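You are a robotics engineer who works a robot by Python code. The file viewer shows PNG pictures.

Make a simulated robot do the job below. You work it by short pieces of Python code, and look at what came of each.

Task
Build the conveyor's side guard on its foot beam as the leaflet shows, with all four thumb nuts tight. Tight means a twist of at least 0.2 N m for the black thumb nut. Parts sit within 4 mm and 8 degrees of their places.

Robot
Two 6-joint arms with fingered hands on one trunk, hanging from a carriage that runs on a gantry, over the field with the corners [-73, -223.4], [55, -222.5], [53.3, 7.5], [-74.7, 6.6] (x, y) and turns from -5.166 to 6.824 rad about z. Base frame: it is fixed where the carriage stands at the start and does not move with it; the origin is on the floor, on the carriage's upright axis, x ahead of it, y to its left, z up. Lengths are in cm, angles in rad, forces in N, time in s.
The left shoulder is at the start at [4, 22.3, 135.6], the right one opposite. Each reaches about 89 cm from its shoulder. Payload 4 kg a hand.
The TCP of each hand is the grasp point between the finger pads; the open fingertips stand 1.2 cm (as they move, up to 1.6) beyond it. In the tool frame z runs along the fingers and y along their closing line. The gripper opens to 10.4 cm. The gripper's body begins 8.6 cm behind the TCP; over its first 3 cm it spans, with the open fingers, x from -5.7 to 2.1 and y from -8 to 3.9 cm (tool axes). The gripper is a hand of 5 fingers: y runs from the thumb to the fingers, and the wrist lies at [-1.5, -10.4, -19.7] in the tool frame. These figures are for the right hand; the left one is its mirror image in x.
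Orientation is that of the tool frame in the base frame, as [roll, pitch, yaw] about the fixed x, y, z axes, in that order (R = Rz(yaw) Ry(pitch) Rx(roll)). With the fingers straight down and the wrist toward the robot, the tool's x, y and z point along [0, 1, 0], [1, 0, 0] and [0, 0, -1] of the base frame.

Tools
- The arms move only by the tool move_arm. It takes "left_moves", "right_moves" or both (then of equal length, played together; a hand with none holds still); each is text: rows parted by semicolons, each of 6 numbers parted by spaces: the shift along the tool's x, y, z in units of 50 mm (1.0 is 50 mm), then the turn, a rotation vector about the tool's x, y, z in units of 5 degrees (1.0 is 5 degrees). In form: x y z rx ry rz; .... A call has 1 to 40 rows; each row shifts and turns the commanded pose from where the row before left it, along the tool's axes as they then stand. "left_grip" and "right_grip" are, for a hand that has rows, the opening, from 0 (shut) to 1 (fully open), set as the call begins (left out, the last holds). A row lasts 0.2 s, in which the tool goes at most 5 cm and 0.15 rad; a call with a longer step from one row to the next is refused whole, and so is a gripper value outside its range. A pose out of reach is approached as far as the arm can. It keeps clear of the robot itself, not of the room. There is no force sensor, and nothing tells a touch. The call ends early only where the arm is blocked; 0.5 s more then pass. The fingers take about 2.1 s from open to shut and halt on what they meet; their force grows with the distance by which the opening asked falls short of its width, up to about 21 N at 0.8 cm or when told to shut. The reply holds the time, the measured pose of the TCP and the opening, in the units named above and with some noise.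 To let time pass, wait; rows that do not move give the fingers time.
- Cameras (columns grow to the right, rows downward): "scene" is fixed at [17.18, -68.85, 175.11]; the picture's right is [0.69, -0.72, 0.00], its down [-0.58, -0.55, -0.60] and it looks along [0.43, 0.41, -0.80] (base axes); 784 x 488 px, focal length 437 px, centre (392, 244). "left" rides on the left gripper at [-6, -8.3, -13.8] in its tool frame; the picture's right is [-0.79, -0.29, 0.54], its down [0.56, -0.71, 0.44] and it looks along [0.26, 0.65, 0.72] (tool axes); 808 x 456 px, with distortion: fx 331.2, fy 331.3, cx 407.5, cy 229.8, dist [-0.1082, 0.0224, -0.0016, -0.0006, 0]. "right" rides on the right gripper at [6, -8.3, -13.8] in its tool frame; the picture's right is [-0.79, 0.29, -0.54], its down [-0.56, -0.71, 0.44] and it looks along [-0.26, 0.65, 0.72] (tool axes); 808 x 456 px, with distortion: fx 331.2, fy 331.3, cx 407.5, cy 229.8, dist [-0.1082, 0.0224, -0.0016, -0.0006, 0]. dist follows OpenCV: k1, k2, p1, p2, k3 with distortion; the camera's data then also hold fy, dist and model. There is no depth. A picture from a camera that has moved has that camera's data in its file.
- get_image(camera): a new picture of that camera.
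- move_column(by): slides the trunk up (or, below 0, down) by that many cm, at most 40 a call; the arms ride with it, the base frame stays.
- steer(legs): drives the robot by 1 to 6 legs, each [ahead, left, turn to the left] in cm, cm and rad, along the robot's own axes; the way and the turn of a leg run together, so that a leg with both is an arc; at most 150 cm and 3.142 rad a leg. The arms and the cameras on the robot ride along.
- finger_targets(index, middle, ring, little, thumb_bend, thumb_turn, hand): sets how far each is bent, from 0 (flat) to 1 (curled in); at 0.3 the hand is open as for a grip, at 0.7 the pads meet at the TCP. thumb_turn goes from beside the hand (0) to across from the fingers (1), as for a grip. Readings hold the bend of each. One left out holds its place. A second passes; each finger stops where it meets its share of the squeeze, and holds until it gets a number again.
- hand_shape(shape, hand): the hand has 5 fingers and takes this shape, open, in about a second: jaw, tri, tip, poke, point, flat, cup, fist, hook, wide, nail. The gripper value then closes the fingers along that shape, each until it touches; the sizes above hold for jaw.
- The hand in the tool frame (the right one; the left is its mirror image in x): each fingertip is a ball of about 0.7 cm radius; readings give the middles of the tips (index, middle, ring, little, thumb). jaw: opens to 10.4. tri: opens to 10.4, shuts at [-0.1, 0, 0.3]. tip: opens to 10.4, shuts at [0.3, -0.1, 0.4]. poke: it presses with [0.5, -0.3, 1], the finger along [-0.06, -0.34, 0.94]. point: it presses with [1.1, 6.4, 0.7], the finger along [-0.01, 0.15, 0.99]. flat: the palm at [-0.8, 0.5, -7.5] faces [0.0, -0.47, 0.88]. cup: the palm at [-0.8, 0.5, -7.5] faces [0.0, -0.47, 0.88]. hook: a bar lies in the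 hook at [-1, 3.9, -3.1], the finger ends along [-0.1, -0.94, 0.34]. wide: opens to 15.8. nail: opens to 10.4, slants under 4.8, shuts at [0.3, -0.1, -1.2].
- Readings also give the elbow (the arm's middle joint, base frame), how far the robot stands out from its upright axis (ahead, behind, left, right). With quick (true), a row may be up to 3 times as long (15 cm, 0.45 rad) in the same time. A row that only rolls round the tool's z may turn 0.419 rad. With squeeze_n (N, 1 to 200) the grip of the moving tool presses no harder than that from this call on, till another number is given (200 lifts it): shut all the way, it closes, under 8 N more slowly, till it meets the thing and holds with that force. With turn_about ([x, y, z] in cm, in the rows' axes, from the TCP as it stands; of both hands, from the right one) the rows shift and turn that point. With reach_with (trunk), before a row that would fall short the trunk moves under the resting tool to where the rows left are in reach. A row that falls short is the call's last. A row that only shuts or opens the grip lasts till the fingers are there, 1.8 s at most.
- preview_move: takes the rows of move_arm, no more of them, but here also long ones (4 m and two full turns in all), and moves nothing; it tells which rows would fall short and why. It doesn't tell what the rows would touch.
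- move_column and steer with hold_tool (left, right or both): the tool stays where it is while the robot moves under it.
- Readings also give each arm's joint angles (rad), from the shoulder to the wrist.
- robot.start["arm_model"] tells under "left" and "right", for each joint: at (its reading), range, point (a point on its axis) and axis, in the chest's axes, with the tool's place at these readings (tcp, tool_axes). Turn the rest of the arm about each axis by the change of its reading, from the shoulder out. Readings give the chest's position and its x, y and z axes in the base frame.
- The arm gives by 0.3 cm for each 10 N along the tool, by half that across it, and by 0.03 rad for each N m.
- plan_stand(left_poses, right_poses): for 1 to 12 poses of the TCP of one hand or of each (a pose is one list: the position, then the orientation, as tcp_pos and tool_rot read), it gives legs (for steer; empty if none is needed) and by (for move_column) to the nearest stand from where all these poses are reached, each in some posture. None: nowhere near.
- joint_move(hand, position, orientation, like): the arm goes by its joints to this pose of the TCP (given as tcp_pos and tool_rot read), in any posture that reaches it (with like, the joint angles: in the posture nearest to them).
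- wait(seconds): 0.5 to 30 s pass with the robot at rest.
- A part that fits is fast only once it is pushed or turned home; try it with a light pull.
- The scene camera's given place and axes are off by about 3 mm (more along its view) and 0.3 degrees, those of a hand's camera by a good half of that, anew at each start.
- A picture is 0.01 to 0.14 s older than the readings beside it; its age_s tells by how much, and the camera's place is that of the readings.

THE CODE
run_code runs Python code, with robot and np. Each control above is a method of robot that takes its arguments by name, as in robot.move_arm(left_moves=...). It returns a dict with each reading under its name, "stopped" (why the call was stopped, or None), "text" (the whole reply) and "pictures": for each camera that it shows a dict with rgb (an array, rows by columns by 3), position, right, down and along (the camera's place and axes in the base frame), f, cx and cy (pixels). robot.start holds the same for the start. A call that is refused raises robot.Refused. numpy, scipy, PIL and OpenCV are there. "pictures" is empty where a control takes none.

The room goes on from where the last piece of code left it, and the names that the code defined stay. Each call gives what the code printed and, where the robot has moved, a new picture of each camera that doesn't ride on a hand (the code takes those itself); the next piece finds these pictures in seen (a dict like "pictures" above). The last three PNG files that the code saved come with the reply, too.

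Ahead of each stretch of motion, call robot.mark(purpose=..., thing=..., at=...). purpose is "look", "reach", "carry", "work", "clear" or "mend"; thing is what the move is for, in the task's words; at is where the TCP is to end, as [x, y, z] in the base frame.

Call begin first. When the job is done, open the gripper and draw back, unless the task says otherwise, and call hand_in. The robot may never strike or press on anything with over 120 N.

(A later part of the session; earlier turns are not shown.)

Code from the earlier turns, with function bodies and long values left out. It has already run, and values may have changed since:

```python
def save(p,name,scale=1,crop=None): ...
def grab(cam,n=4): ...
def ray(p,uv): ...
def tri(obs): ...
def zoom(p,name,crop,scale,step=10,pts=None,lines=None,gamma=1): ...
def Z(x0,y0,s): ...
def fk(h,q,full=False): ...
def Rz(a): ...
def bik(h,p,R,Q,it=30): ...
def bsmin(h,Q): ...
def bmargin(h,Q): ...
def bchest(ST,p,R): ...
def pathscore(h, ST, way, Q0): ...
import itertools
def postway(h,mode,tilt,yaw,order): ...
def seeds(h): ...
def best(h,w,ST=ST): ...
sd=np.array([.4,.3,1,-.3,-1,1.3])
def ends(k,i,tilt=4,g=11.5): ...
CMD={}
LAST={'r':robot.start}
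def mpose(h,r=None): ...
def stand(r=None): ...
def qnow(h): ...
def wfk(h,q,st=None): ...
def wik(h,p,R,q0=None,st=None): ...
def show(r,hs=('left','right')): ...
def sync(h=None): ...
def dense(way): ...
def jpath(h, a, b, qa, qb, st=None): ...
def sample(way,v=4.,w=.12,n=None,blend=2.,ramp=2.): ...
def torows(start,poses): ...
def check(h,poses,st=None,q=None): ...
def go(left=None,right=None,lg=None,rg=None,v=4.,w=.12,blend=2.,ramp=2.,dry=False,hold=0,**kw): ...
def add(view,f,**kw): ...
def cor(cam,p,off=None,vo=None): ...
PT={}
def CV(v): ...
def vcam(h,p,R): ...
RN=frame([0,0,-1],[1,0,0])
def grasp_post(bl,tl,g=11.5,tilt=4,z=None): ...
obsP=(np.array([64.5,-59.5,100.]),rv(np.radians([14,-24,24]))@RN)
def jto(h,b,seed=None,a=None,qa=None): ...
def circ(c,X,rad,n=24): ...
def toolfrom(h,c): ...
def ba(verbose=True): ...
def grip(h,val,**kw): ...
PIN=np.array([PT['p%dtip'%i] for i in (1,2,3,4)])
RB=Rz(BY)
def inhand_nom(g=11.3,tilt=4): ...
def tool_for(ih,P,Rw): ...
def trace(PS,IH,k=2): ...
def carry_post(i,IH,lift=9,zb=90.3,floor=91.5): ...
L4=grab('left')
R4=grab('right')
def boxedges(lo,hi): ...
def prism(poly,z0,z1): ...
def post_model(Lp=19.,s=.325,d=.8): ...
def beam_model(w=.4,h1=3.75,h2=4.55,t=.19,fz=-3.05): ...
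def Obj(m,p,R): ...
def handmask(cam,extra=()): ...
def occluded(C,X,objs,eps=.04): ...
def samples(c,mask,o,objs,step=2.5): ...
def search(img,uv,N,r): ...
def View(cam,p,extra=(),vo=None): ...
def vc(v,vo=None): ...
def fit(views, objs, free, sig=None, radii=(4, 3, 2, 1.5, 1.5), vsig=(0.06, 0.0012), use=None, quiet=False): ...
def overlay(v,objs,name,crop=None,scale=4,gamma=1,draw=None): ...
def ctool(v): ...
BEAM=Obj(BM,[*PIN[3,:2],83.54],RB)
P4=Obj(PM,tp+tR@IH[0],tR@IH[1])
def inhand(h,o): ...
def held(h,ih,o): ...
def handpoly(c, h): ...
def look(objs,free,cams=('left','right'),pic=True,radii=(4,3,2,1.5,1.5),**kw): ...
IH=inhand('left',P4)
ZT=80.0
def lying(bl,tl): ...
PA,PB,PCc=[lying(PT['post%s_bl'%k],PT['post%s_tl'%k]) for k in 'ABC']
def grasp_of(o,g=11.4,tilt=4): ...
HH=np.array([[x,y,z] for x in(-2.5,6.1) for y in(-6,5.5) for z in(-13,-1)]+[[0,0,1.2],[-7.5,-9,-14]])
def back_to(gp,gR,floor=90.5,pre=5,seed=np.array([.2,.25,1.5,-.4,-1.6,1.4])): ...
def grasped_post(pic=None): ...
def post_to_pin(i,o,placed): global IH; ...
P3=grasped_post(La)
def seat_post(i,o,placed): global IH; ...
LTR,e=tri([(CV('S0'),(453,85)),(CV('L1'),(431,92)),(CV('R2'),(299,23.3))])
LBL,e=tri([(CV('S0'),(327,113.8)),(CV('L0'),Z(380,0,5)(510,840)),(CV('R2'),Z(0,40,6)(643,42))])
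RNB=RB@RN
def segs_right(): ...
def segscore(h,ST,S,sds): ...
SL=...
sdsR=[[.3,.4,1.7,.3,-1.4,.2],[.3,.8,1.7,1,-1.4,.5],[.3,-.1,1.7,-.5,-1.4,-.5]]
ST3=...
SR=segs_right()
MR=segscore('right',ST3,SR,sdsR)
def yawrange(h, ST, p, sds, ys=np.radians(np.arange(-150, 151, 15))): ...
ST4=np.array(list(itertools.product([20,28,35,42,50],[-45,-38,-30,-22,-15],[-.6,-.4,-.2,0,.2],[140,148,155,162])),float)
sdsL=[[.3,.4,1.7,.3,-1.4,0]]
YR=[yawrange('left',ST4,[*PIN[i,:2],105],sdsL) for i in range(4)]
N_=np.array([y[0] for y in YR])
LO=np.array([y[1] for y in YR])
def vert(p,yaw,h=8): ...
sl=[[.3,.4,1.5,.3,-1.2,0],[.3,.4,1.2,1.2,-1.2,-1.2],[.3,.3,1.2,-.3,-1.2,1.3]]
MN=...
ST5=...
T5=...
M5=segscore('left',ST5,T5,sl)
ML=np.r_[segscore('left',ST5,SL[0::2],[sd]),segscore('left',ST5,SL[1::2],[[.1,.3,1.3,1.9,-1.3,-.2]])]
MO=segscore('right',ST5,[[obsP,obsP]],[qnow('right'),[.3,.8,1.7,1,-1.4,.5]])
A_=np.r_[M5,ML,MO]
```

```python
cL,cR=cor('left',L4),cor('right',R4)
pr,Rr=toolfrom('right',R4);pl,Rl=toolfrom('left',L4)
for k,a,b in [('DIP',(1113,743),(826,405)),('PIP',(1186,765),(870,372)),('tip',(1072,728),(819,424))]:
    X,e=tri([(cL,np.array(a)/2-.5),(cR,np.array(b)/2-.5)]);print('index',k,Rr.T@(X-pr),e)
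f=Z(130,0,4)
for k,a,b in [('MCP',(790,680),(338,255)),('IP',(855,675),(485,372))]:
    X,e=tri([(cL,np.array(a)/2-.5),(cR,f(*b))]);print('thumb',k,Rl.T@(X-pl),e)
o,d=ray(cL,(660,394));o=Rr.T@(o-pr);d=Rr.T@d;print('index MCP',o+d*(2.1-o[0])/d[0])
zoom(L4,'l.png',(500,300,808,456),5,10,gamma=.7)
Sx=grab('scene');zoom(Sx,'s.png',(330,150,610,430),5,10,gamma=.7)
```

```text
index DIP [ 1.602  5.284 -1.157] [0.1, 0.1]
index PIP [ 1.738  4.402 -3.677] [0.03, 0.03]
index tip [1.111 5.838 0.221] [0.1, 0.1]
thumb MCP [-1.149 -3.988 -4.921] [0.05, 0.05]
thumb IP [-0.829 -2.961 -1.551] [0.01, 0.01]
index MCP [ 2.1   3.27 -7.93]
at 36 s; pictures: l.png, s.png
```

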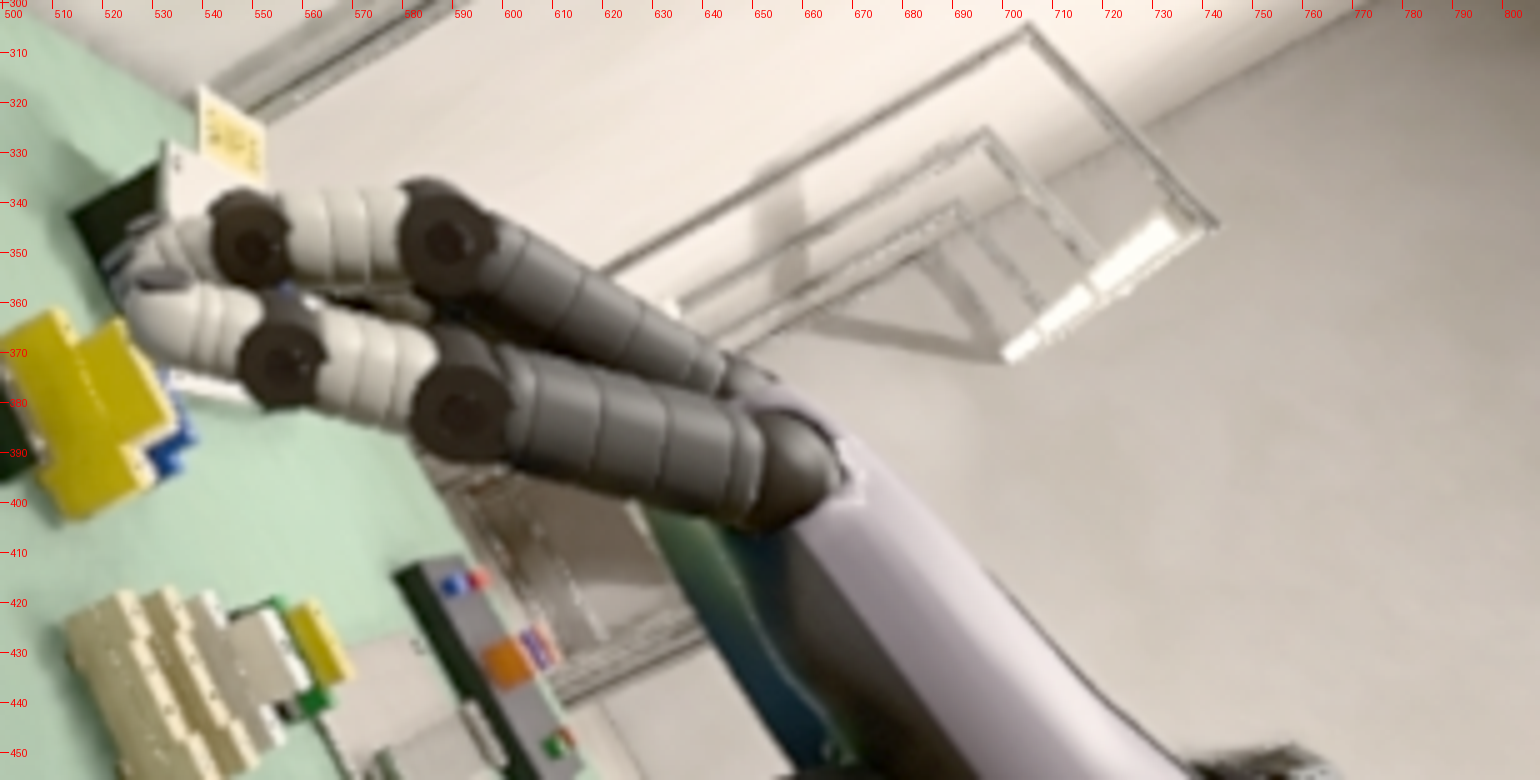

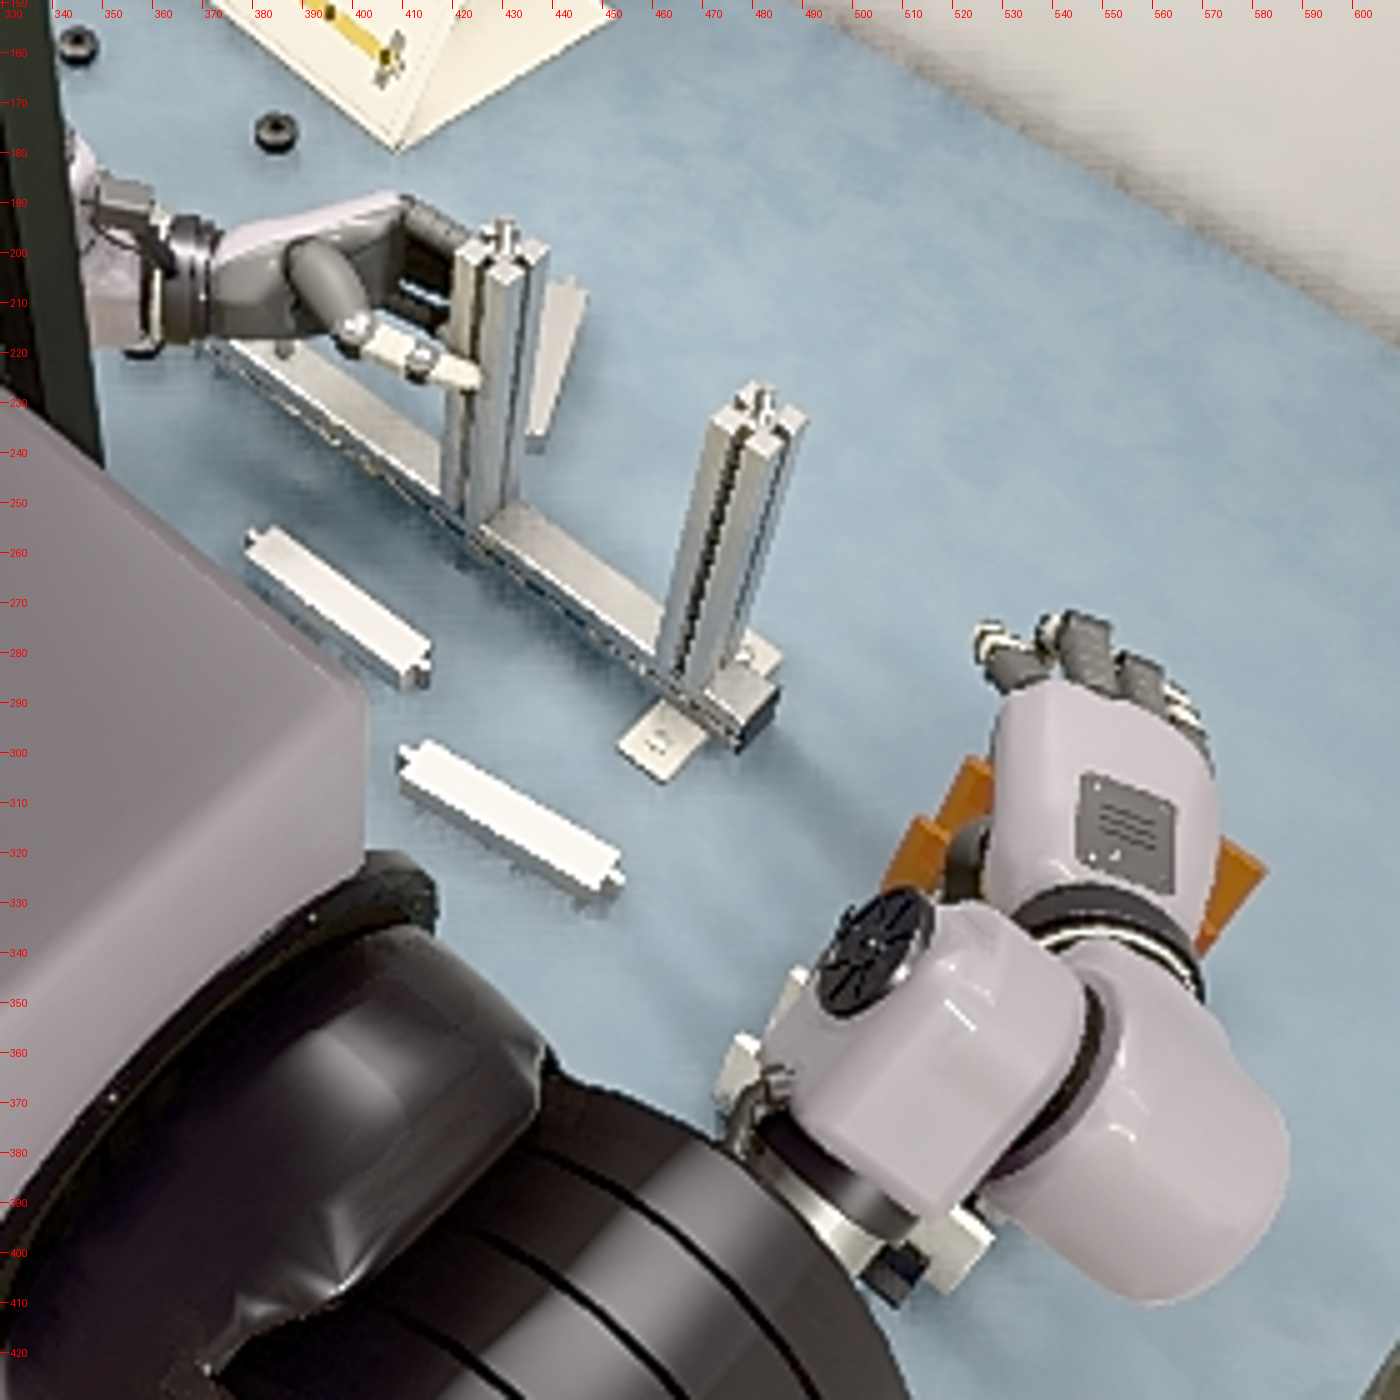

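```python
def handspheres(h,gap):
    S=[];g=gap/2+.7
    def cap(a,b,ra,rb,n,name):
        for t in np.linspace(0,1,n): S.append((*(np.array(a)*(1-t)+np.array(b)*t),ra*(1-t)+rb*t,name))
    for xt,zt,xm,zm,bow in[(.6+gap*.05,.38,1.2,-8,.7),(-1,.42,-1,-8,1.2),(-2.6-gap*.05,0,-3,-8,1.0),(-4.5-gap*.1,-1.2-gap*.02,-4.8,-8,.6)]:
        tip=np.array([xt,g,zt]);m=np.array([xm,2.7,zm]);pip=m*.47+tip*.53+[0,bow*(1-gap/14),0]
        cap(tip,pip,.72,.92,5,'tip');cap(pip,m,.92,1.1,4,'finger')
    tm=np.array([.2,-3.3-gap*.27,-4.9]);cap([0,-g,.3],tm,.72,1.1,6,'tip');cap(tm,[.2,-4,-10],1.3,1.9,4,'thumb')
    for x in np.linspace(-4.1,.6,4): cap([x,2.2,-8.8],[x*.6-.6,-5,-13],1.6,2.2,5,'palm')
    ax=np.array([0,-.6,-.8]);wp=np.array([-1.5,-10.44,-19.72]);cap(wp-5*ax,wp+4*ax,3.9,4.3,4,'wrist')
    cap([6.3,-9,-14.6],[3,-9,-16.5],1.9,1.7,3,'cam')
    P=np.array([s[:4] for s in S],float)
    if h=='left': P[:,0]*=-1
    return P,[s[4] for s in S]
def bodyspheres(h,p,R,q,gap,st=None):
    st=stand() if st is None else np.array(st,float)
    P,nm=handspheres(h,gap);W=np.c_[p+P[:,:3]@R.T,P[:,3]];nm=list(nm)
    _,_,J,X=fk(h,q,True);J=J@Rz(st[2]).T+st[[0,1,3]];X=X@Rz(st[2]).T
    fe=J[3]+X[3]*((J[4]-J[3])@X[3]);E=[]
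    for a,b,r,n,k in[(J[4],fe,4.6,3,'wristblock'),(fe,J[3],4.2,8,'forearm'),(J[3],J[2],6,3,'elbow'),(J[2],J[1],6.5,6,'upper')]:
        for t in np.linspace(0,1,n): E.append([*(a*(1-t)+b*t),r]);nm.append(k)
    return np.r_[W,E],nm
def boxdist(S,o):
    x=(S[:,:3]-o['p'])@o['R'];d=np.full(len(S),1e9)
    for lo,hi in o['m']['B']:
        a=np.maximum(np.array(lo)-x,x-np.array(hi));d=np.minimum(d,np.linalg.norm(np.maximum(a,0),axis=1)+np.minimum(a.max(1),0)-S[:,3])
    return d
def Box(lo,hi): return dict(B=[(lo,hi)],E=boxedges(lo,hi))
a=LBL-PT['leafR'];a/=np.linalg.norm(a);b=LTR-PT['leafR'];b-=a*(a@b);Lh=np.linalg.norm(b);b/=Lh
WORLD={'beam':BEAM,'post4':P4,'post3':P3,'leaflet':Obj(Box([0,0,-.3],[42.3,Lh,.1]),PT['leafR'],np.array([a,b,np.cross(a,b)]).T),'postA':PA,'postB':PB,'table':Obj(Box([44,-88,70],[117,42,80]),[0,0,0],np.eye(3))}
def rail_model(L_=10.85,w=2.35,t=.45,tl=.8,H=2.):
    poly=[(-w/2,-L_/2),(-t/2,-L_/2),(-t/2,-L_/2-tl),(t/2,-L_/2-tl),(t/2,-L_/2),(w/2,-L_/2),(w/2,L_/2),(t/2,L_/2),(t/2,L_/2+tl),(-t/2,L_/2+tl),(-t/2,L_/2),(-w/2,L_/2)]
    return dict(E=prism(poly,0,H),B=[([-w/2,-L_/2,0],[w/2,L_/2,H]),([-t/2,-L_/2-tl,0],[t/2,L_/2+tl,H])])
RM=rail_model()
def rail_from(k):
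    c=np.array([PT[k+s] for s in'abcd']);d=c[:2].mean(0)-c[2:].mean(0);return Obj(RM,[*c.mean(0)[:2],ZT],Rz(np.arctan2(d[1],d[0])-np.pi/2))
RL1,RL2,RL3=[rail_from(k) for k in('r1','r2','r3')]
WORLD.update(rail1=RL1,rail2=RL2,rail3=RL3)
def nut_model(r=1.2,z0=.55,z1=1.6,n=20):
    poly=[(r*np.cos(t),r*np.sin(t)) for t in np.arange(n)*2*np.pi/n]
    return dict(E=[e for e in prism(poly,z0,z1) if e[0][2]==e[1][2]],B=[([-.85,-.85,z0],[.85,.85,z1]),([-1.1,-.45,z0],[1.1,.45,z1]),([-.45,-1.1,z0],[.45,1.1,z1])])
NM=nut_model()
for k in'ABCD': WORLD['nut'+k]=Obj(NM,[*PT['nut'+k][:2],ZT],np.eye(3))
d=PT['cap3']-PT['cap4'];CAPM=Box([-1.6,-22.9,0],[1.6,22.9,.9]);d=d[:2]/np.linalg.norm(d[:2])
WORLD['cap']=Obj(CAPM,[*(PT['cap3'][:2]+7*d),ZT],Rz(np.arctan2(d[1],d[0])-np.pi/2))
WORLD['rack']=Obj(Box([53.5,-70,80],[77.5,-57.3,90.6]),[0,0,0],np.eye(3))
def clearance(h,poses,gap,skip=(),load=None,st=None,q=None,top=6,lim=3):
    q=qnow(h) if q is None else q;best={};oth='left' if h=='right' else 'right'
    SO=bodyspheres(oth,*CMD[oth],qnow(oth),LAST['r'][oth+'_finger_gap'])[0] if st is None else None
    for k,(p,R) in enumerate(poses):
        q,ok=wik(h,p,R,q,st);S,nm=bodyspheres(h,p,R,q,gap,st)
        if load is not None:
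            ih,m=load;X=np.array([a+(b-a)*t for a,b in [e[:2] for e in m['E']] for t in np.linspace(0,1,max(2,int(np.linalg.norm(b-a))))])
            S=np.r_[S,np.c_[p+(ih[0]+X@ih[1].T)@R.T,np.zeros(len(X))]];nm=nm+['load']*len(X)
        nm=np.array(nm)
        for n,o in list(WORLD.items())+[('otherarm',None)]:
            if n in skip or (o is None and SO is None): continue
            d=boxdist(S,o) if o is not None else (np.linalg.norm(S[:,None,:3]-SO[None,:,:3],axis=2)-SO[:,3]-S[:,3:]).min(1)
            for part in set(nm[d<lim]):
                v=d[nm==part].min()
                if v<best.get((n,part),(9,))[0]: best[n,part]=(v,k)
    print('  clearance:',[(n,str(p),round(float(v),1),k) for (n,p),(v,k) in sorted(best.items(),key=lambda x:x[1][0])[:top]]);return q
def yawR(o): return o['R']@RN
# rail 3: y of the tool across the rail
R3=RL3['R']@RN
if R3[0,1]<0: R3=Rz(np.pi)@R3
print(RL3['p'],R3[:,1])
g3=np.array([*RL3['p'][:2],81.45])+R3[:,0]*-.3
p,R=CMD['left'];a=(p+[0,4.5,2],R);b=(g3+[-1,2,12],R3)
w=[a]+[(p+[0,0,max(0,91-(p+HH@R.T)[:,2].min())],R) for p,R in jto('left',b,np.array([.4,.2,1.2,1.,-1.2,-1]),a,wik('left',*a)[0])]+[(g3+[0,0,5],R3)]
PS=go(left=w,dry=True,blend=3)['left'];trace(PS,IH,2);clearance('left',PS[1:]+sample([PS[-1],(g3,R3)]),4.8,top=12)
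```

```text
[ 82.382 -25.092  80.   ] [ 0.449 -0.893  0.   ]
left n 20 margin 0.42 smin 0.27 dq 0.11 q [ 0.57  0.02  1.14  0.59 -1.42 -1.11]
tcp [ 72. -28.  95.] bot [ 72. -28.  84.] top [ 72. -28. 105.] elbow [ 29. -10. 103.] wrist [60. -9. 95.] [-0.   0.3  1.6  1.8 -0.9  0. ]
tcp [ 72. -25.  97.] bot [ 73. -24.  86.] top [ 71. -26. 107.] elbow [ 30.  -7. 104.] wrist [62. -5. 98.] [ 0.   0.4  1.6  1.8 -0.9  0. ]
tcp [ 73. -26.  97.] bot [ 75. -23.  86.] top [ 71. -29. 106.] elbow [ 32.  -8. 104.] wrist [ 64.  -6. 101.] [ 0.1  0.4  1.7  1.7 -1.  -0.1]
tcp [ 74. -27.  97.] bot [ 78. -22.  87.] top [ 71. -31. 105.] elbow [ 34.  -9. 104.] wrist [ 66.  -7. 103.] [ 0.1  0.4  1.7  1.5 -1.1 -0.2]
tcp [ 75. -27.  96.] bot [ 81. -21.  88.] top [ 71. -32. 103.] elbow [ 37. -11. 104.] wrist [ 69.  -8. 105.] [ 0.2  0.3  1.6  1.3 -1.2 -0.3]
tcp [ 77. -26.  95.] bot [ 83. -20.  88.] top [ 71. -32. 100.] elbow [ 39. -13. 105.] wrist [ 71.  -9. 107.] [ 0.3  0.3  1.6  1.2 -1.3 -0.4]
tcp [ 78. -26.  94.] bot [ 86. -19.  89.] top [ 72. -32.  97.] elbow [ 42. -15. 105.] wrist [ 73. -10. 108.] [ 0.4  0.2  1.5  1.  -1.4 -0.6]
tcp [ 80. -25.  92.] bot [ 89. -18.  89.] top [ 72. -30.  94.] elbow [ 44. -17. 106.] wrist [ 75. -11. 109.] [ 0.5  0.1  1.4  0.9 -1.5 -0.8]
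tcp [ 81. -24.  93.] bot [ 91. -18.  91.] top [ 73. -28.  94.] elbow [ 46. -19. 108.] wrist [ 77. -13. 112.] [ 0.5  0.1  1.4  0.7 -1.6 -1. ]
tcp [ 82. -25.  87.] bot [ 92. -20.  86.] top [ 74. -29.  88.] elbow [ 47. -20. 108.] wrist [ 79. -15. 107.] [ 0.6  0.   1.2  0.6 -1.4 -1.1]
  clearance: [('table', 'tip', 0.3, 21), ('post3', 'tip', 0.9, 4), ('rail3', 'tip', 1.2, 21), ('rail3', 'finger', 2.8, 21)]
at 36 s; pictures: none, as the robot has not moved
```

```python
p,R=CMD['left'];a=(p+[0,7,2],R);b=(g3+[-1,4,11],R3)
w=[a]+[(p+[0,0,max(0,91-(p+HH@R.T)[:,2].min())],R) for p,R in jto('left',b,np.array([.4,.2,1.2,1.,-1.2,-1]),a,wik('left',*a)[0])]+[(g3+[0,0,6],R3),(g3+[0,0,4],R3)]
PS=go(left=w,dry=True,blend=3)['left'];clearance('left',PS[1:],5.2,top=8)
robot.mark(purpose='clear',thing='second post',at=p.tolist())
grip('left',.5)
robot.mark(purpose='reach',thing='rail behind the beam',at=g3.tolist())
go(left=w,blend=3)
vs=look([BEAM,RL3,P3,P4],[RL3],pic=False,sig=[.3,.3,.05,.002,.002,.03],use=[RL3,BEAM])
overlay(vs[0],[BEAM,RL3,P3,P4],'l.png',(250,100,808,456),2.5,draw=[RL3,BEAM]);overlay(vs[1],[BEAM,RL3,P3,P4],'r.png',(0,0,400,400),3,draw=[RL3,BEAM])
```

```text
left n 21 margin 0.42 smin 0.27 dq 0.11 q [ 0.57  0.02  1.11  0.59 -1.39 -1.13]
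  clearance: [('post3', 'tip', 1.9, 0), ('rail3', 'tip', 3.0, 19)]
t 37.5 stopped None stand [ 22.2   -43.52   -0.002 135.64 ]
  left [ 71.43 -28.9   95.14] [2.854, 1.484, 1.329] gap 5.12 err [-0.11  0.18  0.13] rot [0.1 0.  0.2] q [-0.01  0.31  1.63  1.78 -0.86  0.03]
  tips [[-0.96, 3.31, 0.38], [0.97, 3.29, 0.39], [2.95, 3.26, -0.08], [5.01, 3.31, -1.16], [-0.06, -3.43, 0.26]] bend [0.5, 0.5, 0.5, 0.5, 0.5, 1.0]
t 42.0 stopped None stand [ 22.2   -43.52   -0.001 135.64 ]
  left [ 82.16 -24.93  85.53] [-3.141, -0.002, 0.471] gap 5.15 err [0.05 0.3  0.08] rot [ 0.1 -0.1  0.3] q [ 0.56  0.02  1.12  0.59 -1.39 -1.13]
fit [('l', 178, 0.33), ('l', 35, 0.3), ('r', 104, 0.28), ('r', 167, 0.19)]
  p [ 82.45 -24.98  79.93] +- [0.03 0.03 0.03] rot vs beam [  0.05  -0.05 -63.67] +- [0.11 0.11 0.22]
  vo [[-0.06, 0.06, 0.08, 0.08, 0.04, -0.02], [0.05, -0.01, 0.01, -0.03, -0.02, 0.01]]
at 42 s; pictures: scene, l.png, r.png
```

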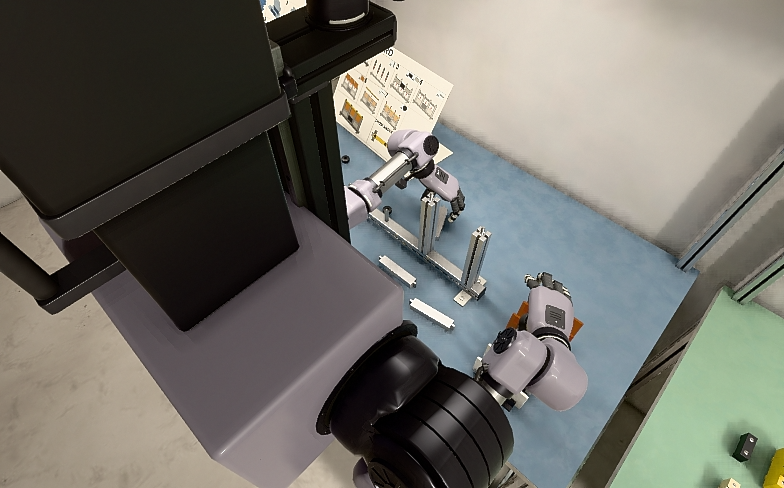

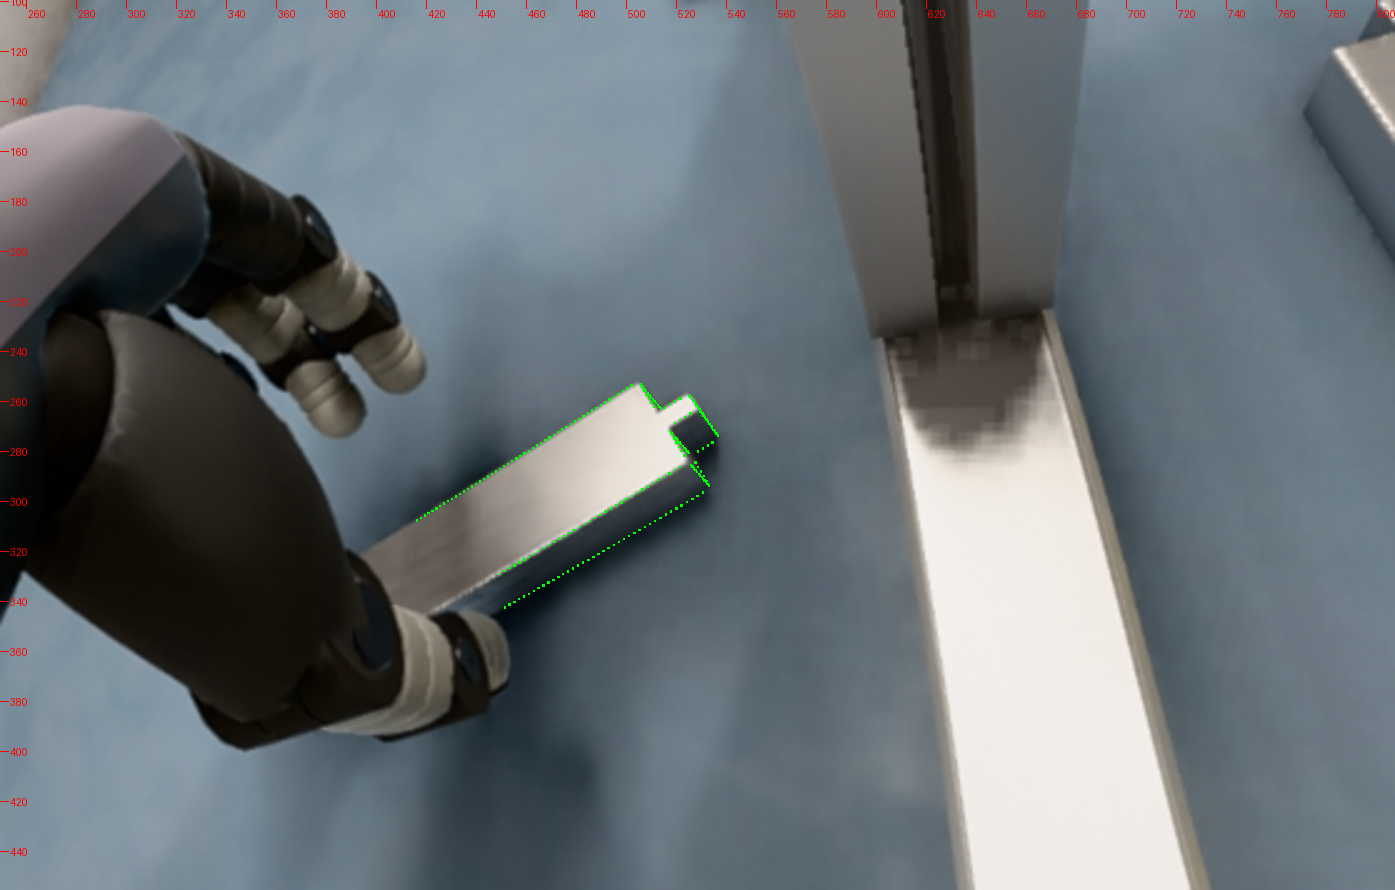

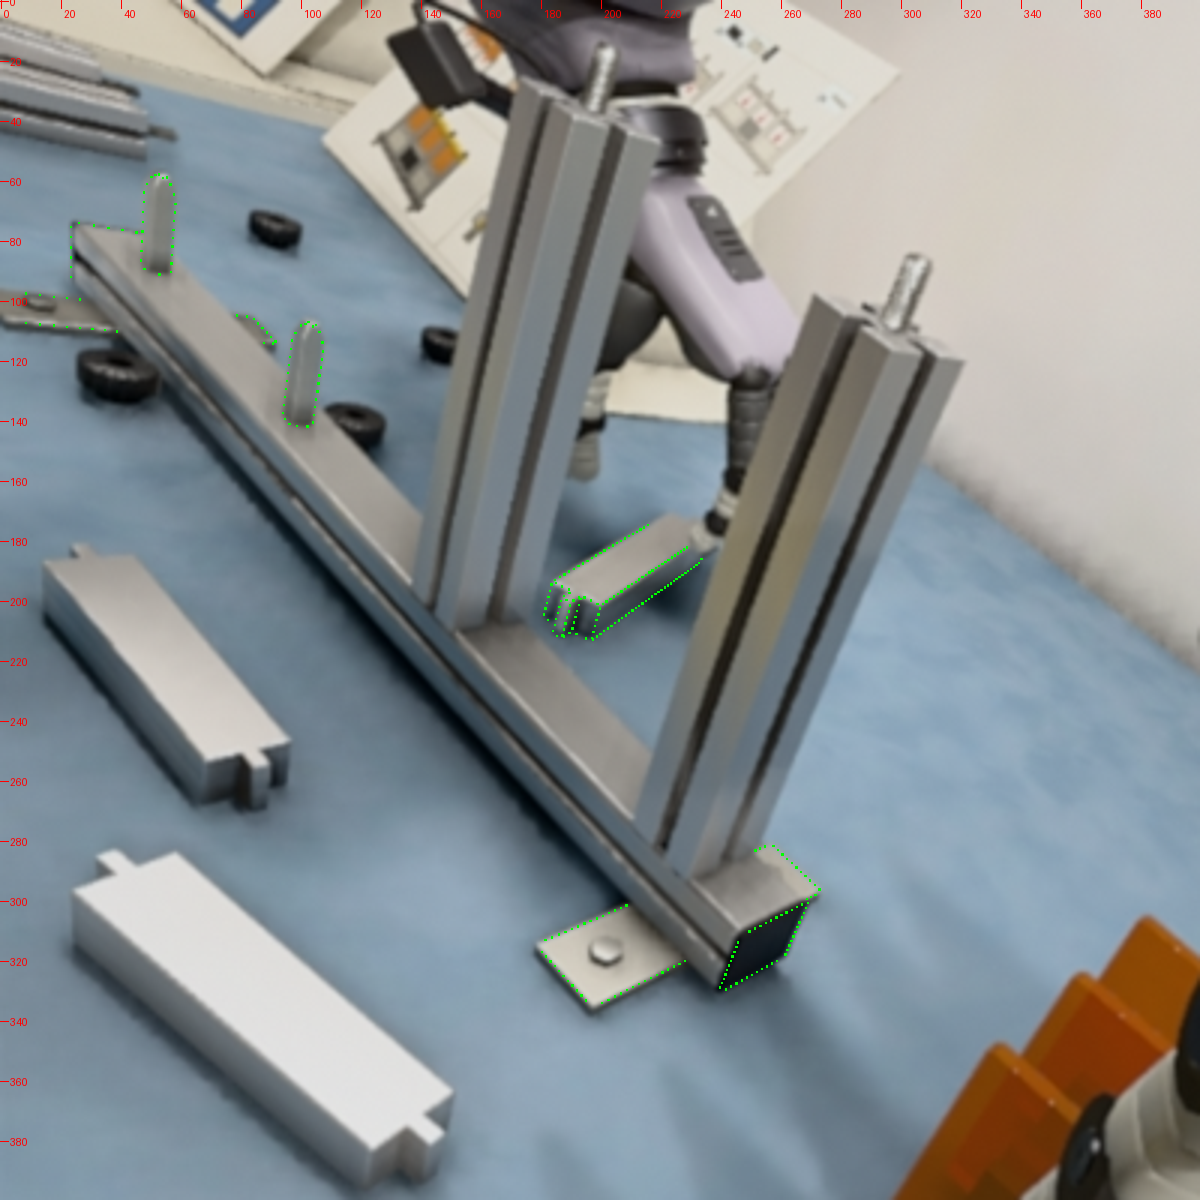

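```python
def serr(h,v=None):
    e=mpose(h)[0]-CMD[h][0]
    if v is not None: e=(e+2*(toolfrom(h,v['p'])[0]-CMD[h][0]))/3
    return e
e=serr('left',vs[0]);print(e)
g3=np.array([*RL3['p'][:2],81.45])-.3*R3[:,0]-e*[1,1,0]
go(left=[(g3,R3)],v=2)
r=grip('left',0,squeeze_n=12)
ih=inhand('left',RL3)
RLn=RB@np.eye(3);dst=tool_for(ih,[60.3,-13.3,RL3['p'][2]+.03],RB)
if dst[1][0,1]<0: dst=tool_for(ih,[60.3,-13.3,RL3['p'][2]+.03],RB@Rz(np.pi))
w=[(g3+[0,0,5],R3),(g3+[-1,6,11],R3),(np.array([71,-12.5,92.5]),Rz(.55)@R3),(dst[0]+[1,0,8],dst[1]),(dst[0]+[0,0,4],dst[1]),dst]
PS=go(left=w,dry=True,blend=4)['left'];clearance('left',PS,2.3,skip=['rail3','table'],load=(ih,RM))
```

```text
[-0.106  0.263  0.121]
t 43.5 stopped None stand [ 22.2   -43.52   -0.002 135.64 ]
  left [ 82.35 -25.38  81.51] [-3.141, -0.001, 0.471] gap 5.15 err [ 0.06 -0.    0.06] rot [ 0.1 -0.   0.3] q [ 0.6   0.01  0.92  0.61 -1.26 -1.22]
t 45.2 stopped None stand [ 22.2   -43.52   -0.001 135.64 ]
  left [ 82.36 -25.36  81.52] [-3.141, -0.003, 0.471] gap 1.71 err [0.07 0.02 0.07] rot [ 0.1 -0.1  0.3] q [ 0.6   0.01  0.93  0.61 -1.26 -1.22]
  tips [[-0.72, 1.37, 0.39], [0.93, 1.23, 0.44], [2.69, 1.09, 0.13], [4.47, 0.92, -1.18], [-0.14, -2.03, 0.22]] bend [0.65, 0.65, 0.67, 0.69, 0.6, 1.0]
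left n 16 margin 0.38 smin 0.26 dq 0.17 q [-0.3   0.11  1.94  0.07 -0.99  0.06]
  clearance: [('rail1', 'load', 2.6, 14), ('beam', 'load', 2.9, 8), ('beam', 'tip', 2.9, 9)]
at 45 s; pictures: scene
```

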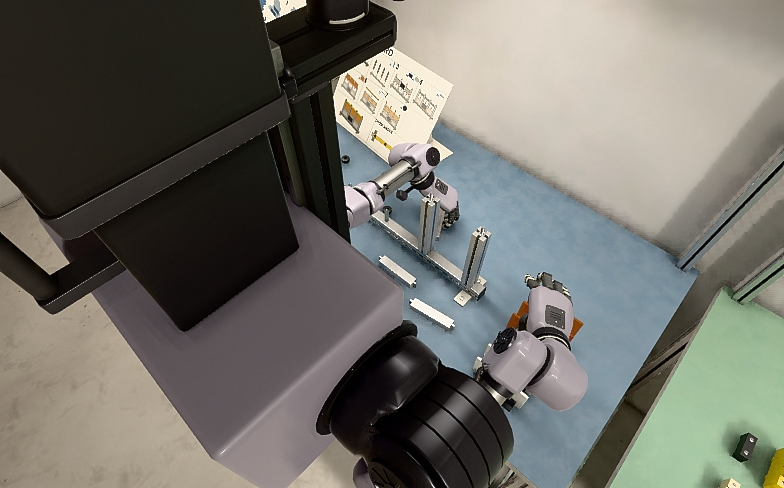

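```python
robot.mark(purpose='carry',thing='rail from behind the beam to the front',at=dst[0].tolist())
go(left=w,blend=4,ramp=3);held('left',ih,RL3)
robot.mark(purpose='clear',thing='rail',at=dst[0].tolist())
grip('left',.42)
RD=Rz(np.radians(-65))@RN;nD=WORLD['nutD'];gD=np.array([*nD['p'][:2],81.45])-.1*RD[:,0]
p,R=CMD['left']
w=[(p+[0,0,5],R),(p+[4,2,10],Rz(-.3)@R),(gD+[-1,0,10],RD),(gD+[0,0,4],RD)]
PS=go(left=w,dry=True,blend=4)['left'];clearance('left',PS+sample([PS[-1],(gD,RD)]),4.4,skip=['table'])
robot.mark(purpose='reach',thing='thumb nut behind the beam',at=gD.tolist())
go(left=w,blend=4)
vs=look([BEAM,nD,P3,P4],[nD],pic=False,sig=[.3,.3,.05,.002,.002,.001],use=[nD,BEAM])
overlay(vs[0],[BEAM,nD,P3,P4],'l.png',(250,100,808,456),2.5,draw=[nD,BEAM]);save(vs[1]['p'],'r.png',1.5)
```

```text
t 49.1 stopped None stand [ 22.2   -43.53   -0.002 135.64 ]
  left [ 60.77 -13.52  81.55] [3.141, -0.004, 1.582] gap 1.55 err [0.19 0.1  0.07] rot [ 0.3 -0.   0.3] q [-0.3   0.11  1.94  0.06 -0.99  0.06]
t 50.6 stopped None stand [ 22.2   -43.52   -0.002 135.64 ]
  left [ 60.75 -13.55  81.6 ] [3.141, -0.004, 1.582] gap 4.18 err [0.17 0.07 0.12] rot [ 0.3 -0.   0.3] q [-0.3   0.11  1.94  0.06 -0.99  0.06]
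  tips [[-0.86, 2.82, 0.44], [1.03, 2.91, 0.52], [2.81, 2.88, 0.11], [4.96, 2.84, -1.17], [-0.03, -3.01, 0.26]] bend [0.53, 0.53, 0.53, 0.53, 0.53, 1.0]
left n 14 margin 0.39 smin 0.32 dq 0.16 q [ 0.4   0.33  1.31  0.91 -1.49 -1.2 ]
  clearance: [('beam', 'tip', 0.4, 16), ('rail3', 'tip', 0.7, 0), ('nutD', 'tip', 1.0, 16), ('beam', 'thumb', 1.6, 16), ('cap', 'tip', 2.6, 0), ('beam', 'finger', 2.6, 16)]
t 53.8 stopped None stand [ 22.2   -43.53   -0.002 135.64 ]
  left [ 75.76 -11.24  85.37] [3.141, 0.0, 0.435] gap 4.2 err [ 0.07  0.18 -0.08] rot [-0.  -0.  -0.1] q [ 0.4   0.33  1.31  0.91 -1.48 -1.2 ]
fit [('l', 39, 0.47), ('l', 75, 0.11), ('r', 25, 0.31), ('r', 159, 0.2)]
  p [ 75.74 -11.31  79.99] +- [0.03 0.03 0.04] rot vs beam [ 0.01 -0.01 -0.42] +- [0.11 0.11 0.06]
  vo [[-0.14, 0.05, 0.03, 0.01, 0.06, -0.0], [0.05, -0.01, 0.01, -0.03, -0.01, 0.0]]
at 54 s; pictures: scene, l.png, r.png
```

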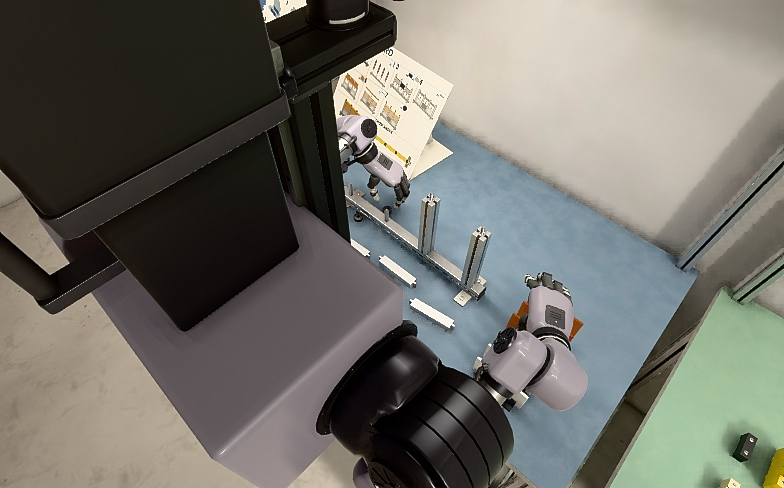

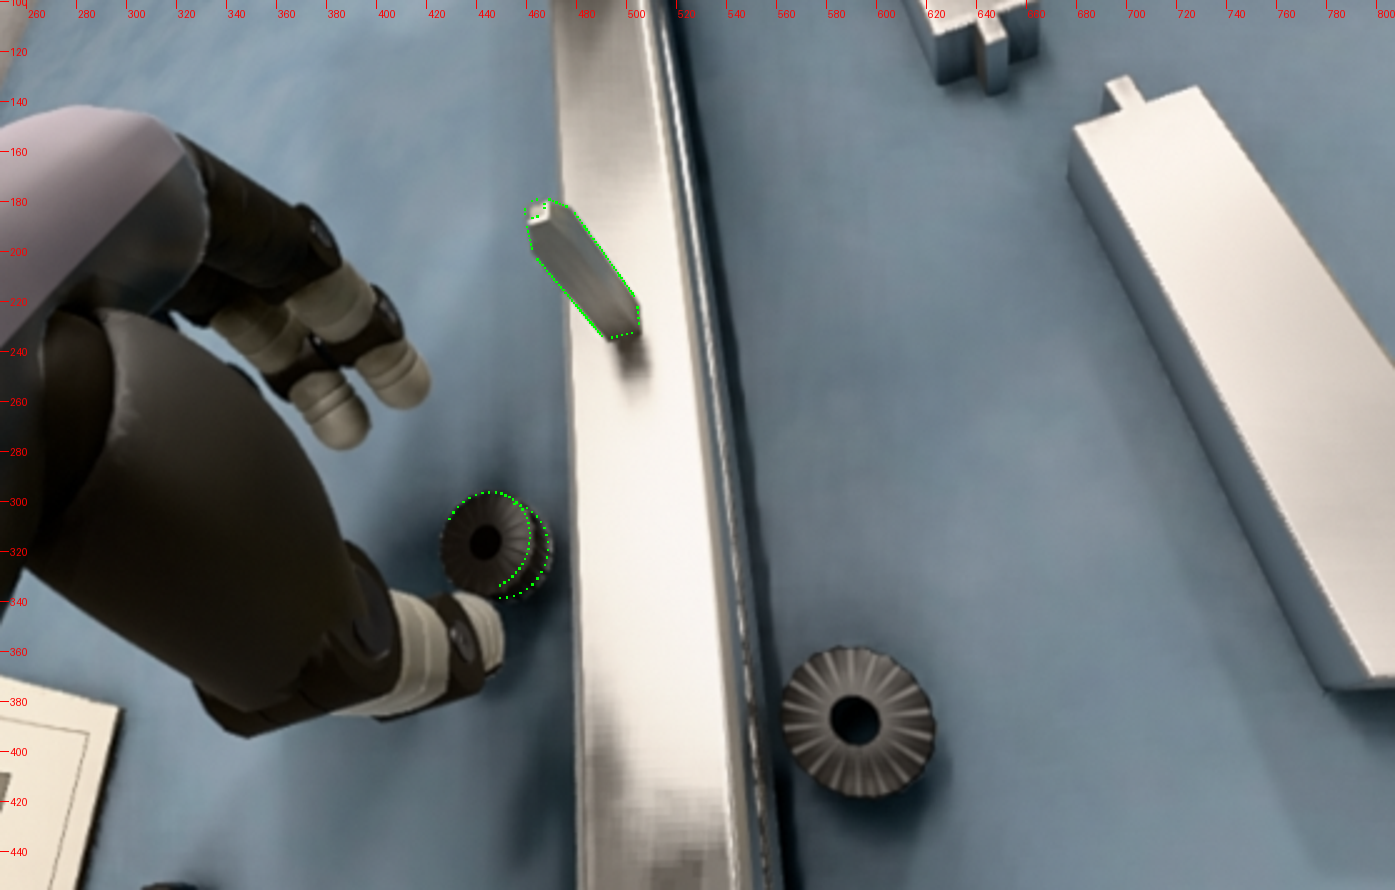

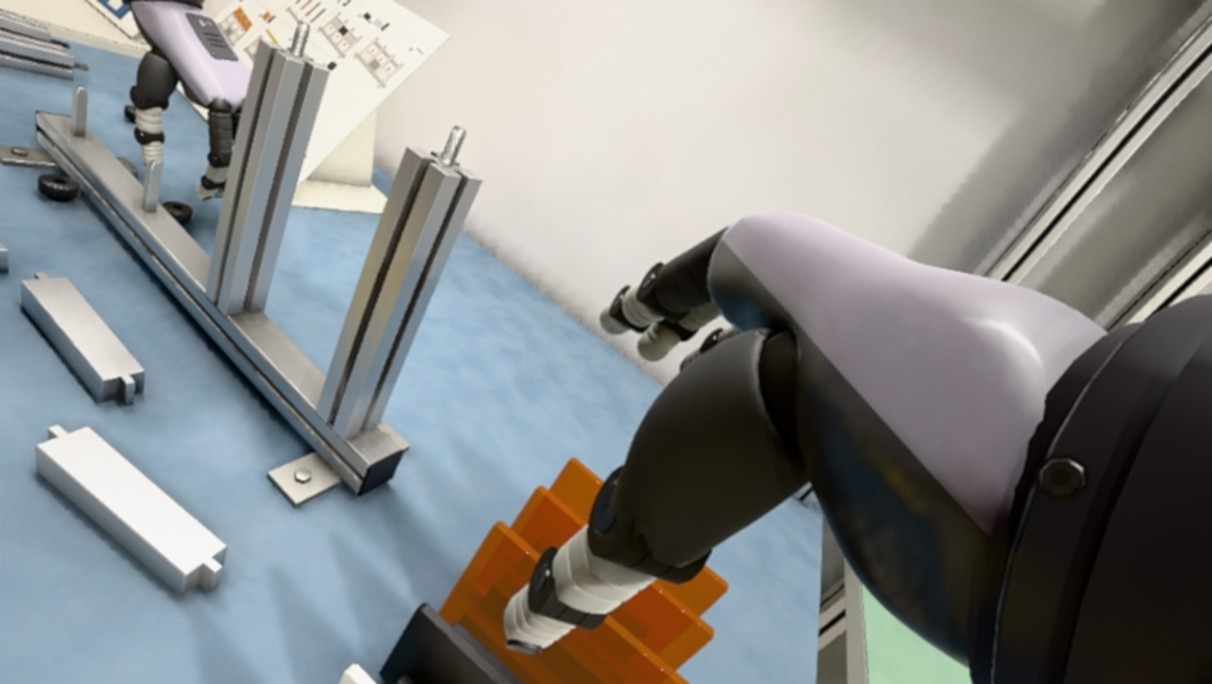

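```python
e=serr('left',vs[0]);print(e)
RD=Rz(np.radians(-77))@RN;gD=np.array([*nD['p'][:2],81.48])-.1*RD[:,0]-e*[.7,.7,0]
PS=go(left=[(gD+[0,0,1.5],RD),(gD,RD)],dry=True,v=2,w=.08)['left'];clearance('left',PS,4.2,skip=['table'])
go(left=[(gD+[0,0,1.5],RD),(gD,RD)],v=2,w=.08)
r=grip('left',0,squeeze_n=8)
p=grab('left');zoom(p,'l.png',(300,150,560,420),4,20,gamma=.6)
```

```text
[-0.074  0.144 -0.103]
left n 6 margin 0.47 smin 0.24 dq 0.09 q [ 0.52  0.29  1.01  0.9  -1.51 -1.53]
  clearance: [('nutD', 'tip', 0.8, 4), ('beam', 'tip', 1.1, 5), ('beam', 'thumb', 2.0, 5), ('beam', 'finger', 2.0, 5)]
t 55.4 stopped None stand [ 22.2   -43.52   -0.001 135.64 ]
  left [ 75.62 -11.27  81.57] [3.139, -0.001, 0.229] gap 4.2 err [-0.08  0.17  0.09] rot [-0.1 -0.1  0.1] q [ 0.52  0.3   1.01  0.91 -1.51 -1.52]
t 57.1 stopped None stand [ 22.2   -43.52   -0.002 135.64 ]
  left [ 75.64 -11.27  81.6 ] [3.139, -0.001, 0.231] gap 1.87 err [-0.06  0.17  0.12] rot [-0.1 -0.1  0.2] q [ 0.52  0.3   1.02  0.91 -1.51 -1.52]
  tips [[-0.64, 1.62, 0.33], [1.03, 1.59, 0.57], [2.64, 1.02, 0.12], [4.5, 1.13, -1.24], [0.08, -1.76, 0.19]] bend [0.63, 0.63, 0.68, 0.68, 0.61, 1.0]
at 57 s; pictures: scene, l.png
```

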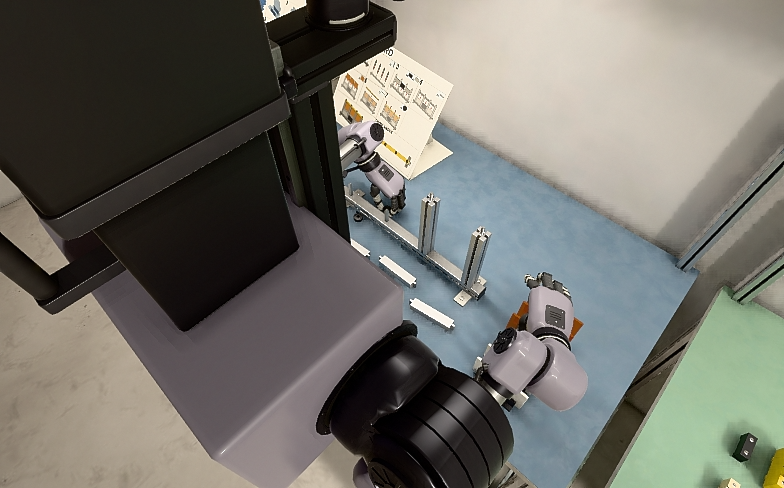

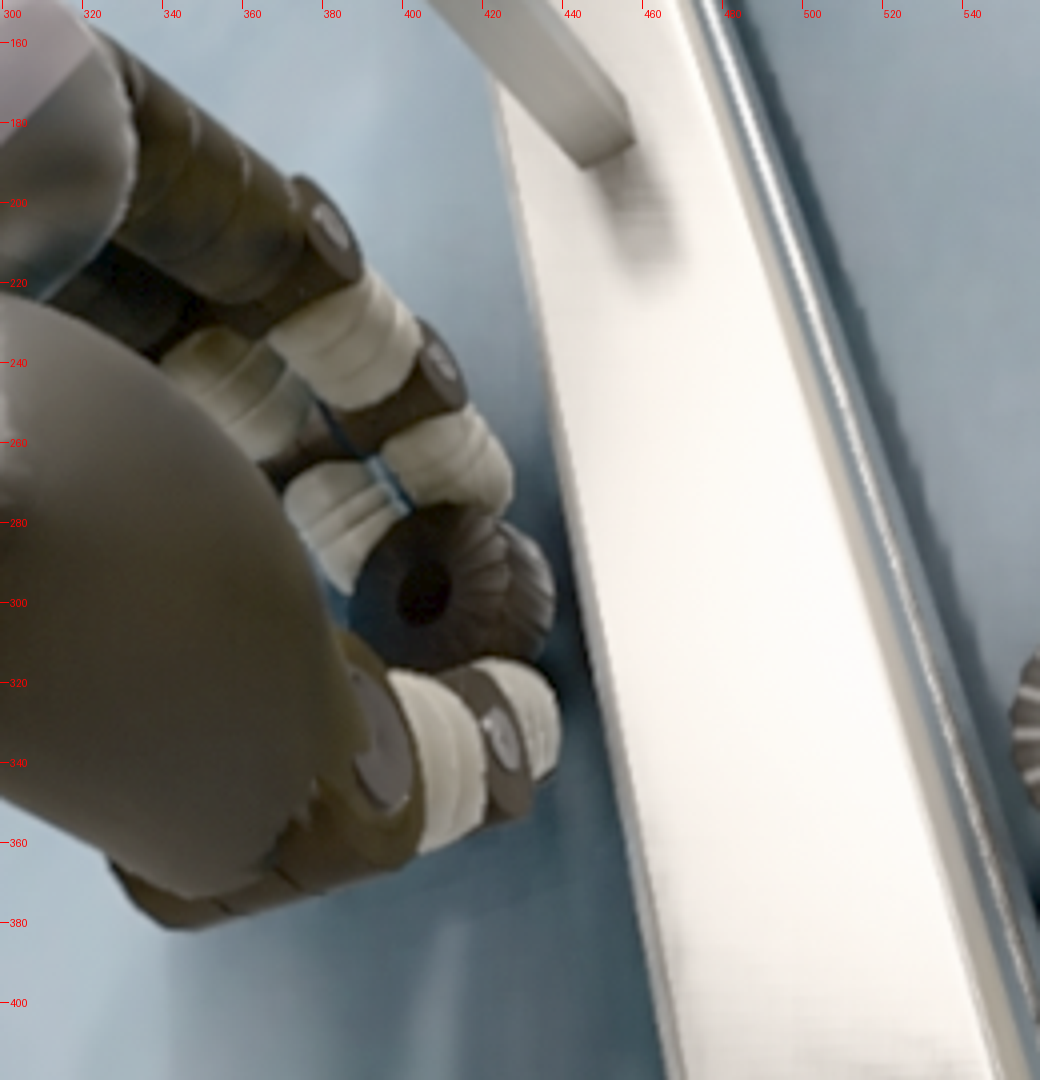

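```python
ih=inhand('left',nD);p,R=CMD['left']
Rd=Rz(np.radians(12))@RN;dst=(np.array([61,11,81.5]),Rd)
w=[(p+[0,0,5],R),(p+[-1,1,10],Rz(.15)@R),(np.array([66,3,92.]),Rz(np.radians(-20))@RN),(dst[0]+[0,0,5],Rd),dst]
PS=go(left=w,dry=True,blend=4)['left'];clearance('left',PS,1.9,skip=['table','nutD'],load=(ih,NM))
robot.mark(purpose='carry',thing='thumb nut from behind the beam to the front',at=dst[0].tolist())
go(left=w,blend=4,ramp=3);held('left',ih,nD)
robot.mark(purpose='clear',thing='thumb nut',at=dst[0].tolist())
grip('left',.38)
nC=WORLD['nutC'];RC=Rz(np.radians(100))@RN;gC=np.array([*nC['p'][:2],81.5])-.15*RC[:,0]
p,R=CMD['left']
w=[(p+[0,0,4],R),(p+[1,-4,7],Rz(.35)@R),(gC+[-1,1,7],Rz(-.1)@RC),(gC+[0,0,4],RC)]
PS=go(left=w,dry=True,blend=4)['left'];clearance('left',PS+sample([PS[-1],(gC,RC)],v=1),3.9,skip=['table'],top=9)
```

```text
left n 18 margin 0.38 smin 0.23 dq 0.18 q [-0.33  0.77  1.6   0.53 -0.64  0.38]
  clearance: [('beam', 'tip', 1.4, 0), ('beam', 'load', 1.6, 0), ('beam', 'finger', 2.6, 0), ('beam', 'thumb', 2.9, 0)]
t 61.6 stopped None stand [ 22.2   -43.52   -0.002 135.64 ]
  left [61.05 11.1  81.63] [-3.141, 0.002, 1.785] gap 1.87 err [0.05 0.1  0.13] rot [-0.1  0.   0.3] q [-0.34  0.78  1.61  0.53 -0.64  0.39]
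t 63.0 stopped None stand [ 22.2   -43.52   -0.002 135.64 ]
  left [61.05 11.09 81.64] [-3.141, 0.0, 1.785] gap 3.86 err [0.05 0.09 0.14] rot [-0.   0.   0.3] q [-0.34  0.78  1.61  0.53 -0.64  0.39]
  tips [[-0.77, 2.68, 0.42], [0.98, 2.63, 0.49], [2.84, 2.75, 0.09], [4.94, 2.91, -1.15], [-0.02, -2.87, 0.19]] bend [0.55, 0.55, 0.55, 0.55, 0.56, 1.0]
left n 16 margin 0.28 smin 0.27 dq 0.19 q [ 0.25 -0.04  1.36 -0.68 -1.72  1.69]
  clearance: [('beam', 'tip', 0.0, 21), ('post3', 'wristblock', 0.4, 15), ('nutD', 'tip', 0.8, 0), ('nutC', 'tip', 0.8, 21), ('post3', 'forearm', 0.8, 15), ('beam', 'finger', 0.9, 22), ('beam', 'thumb', 1.6, 22), ('rail3', 'tip', 2.2, 22)]
at 63 s; pictures: scene
```

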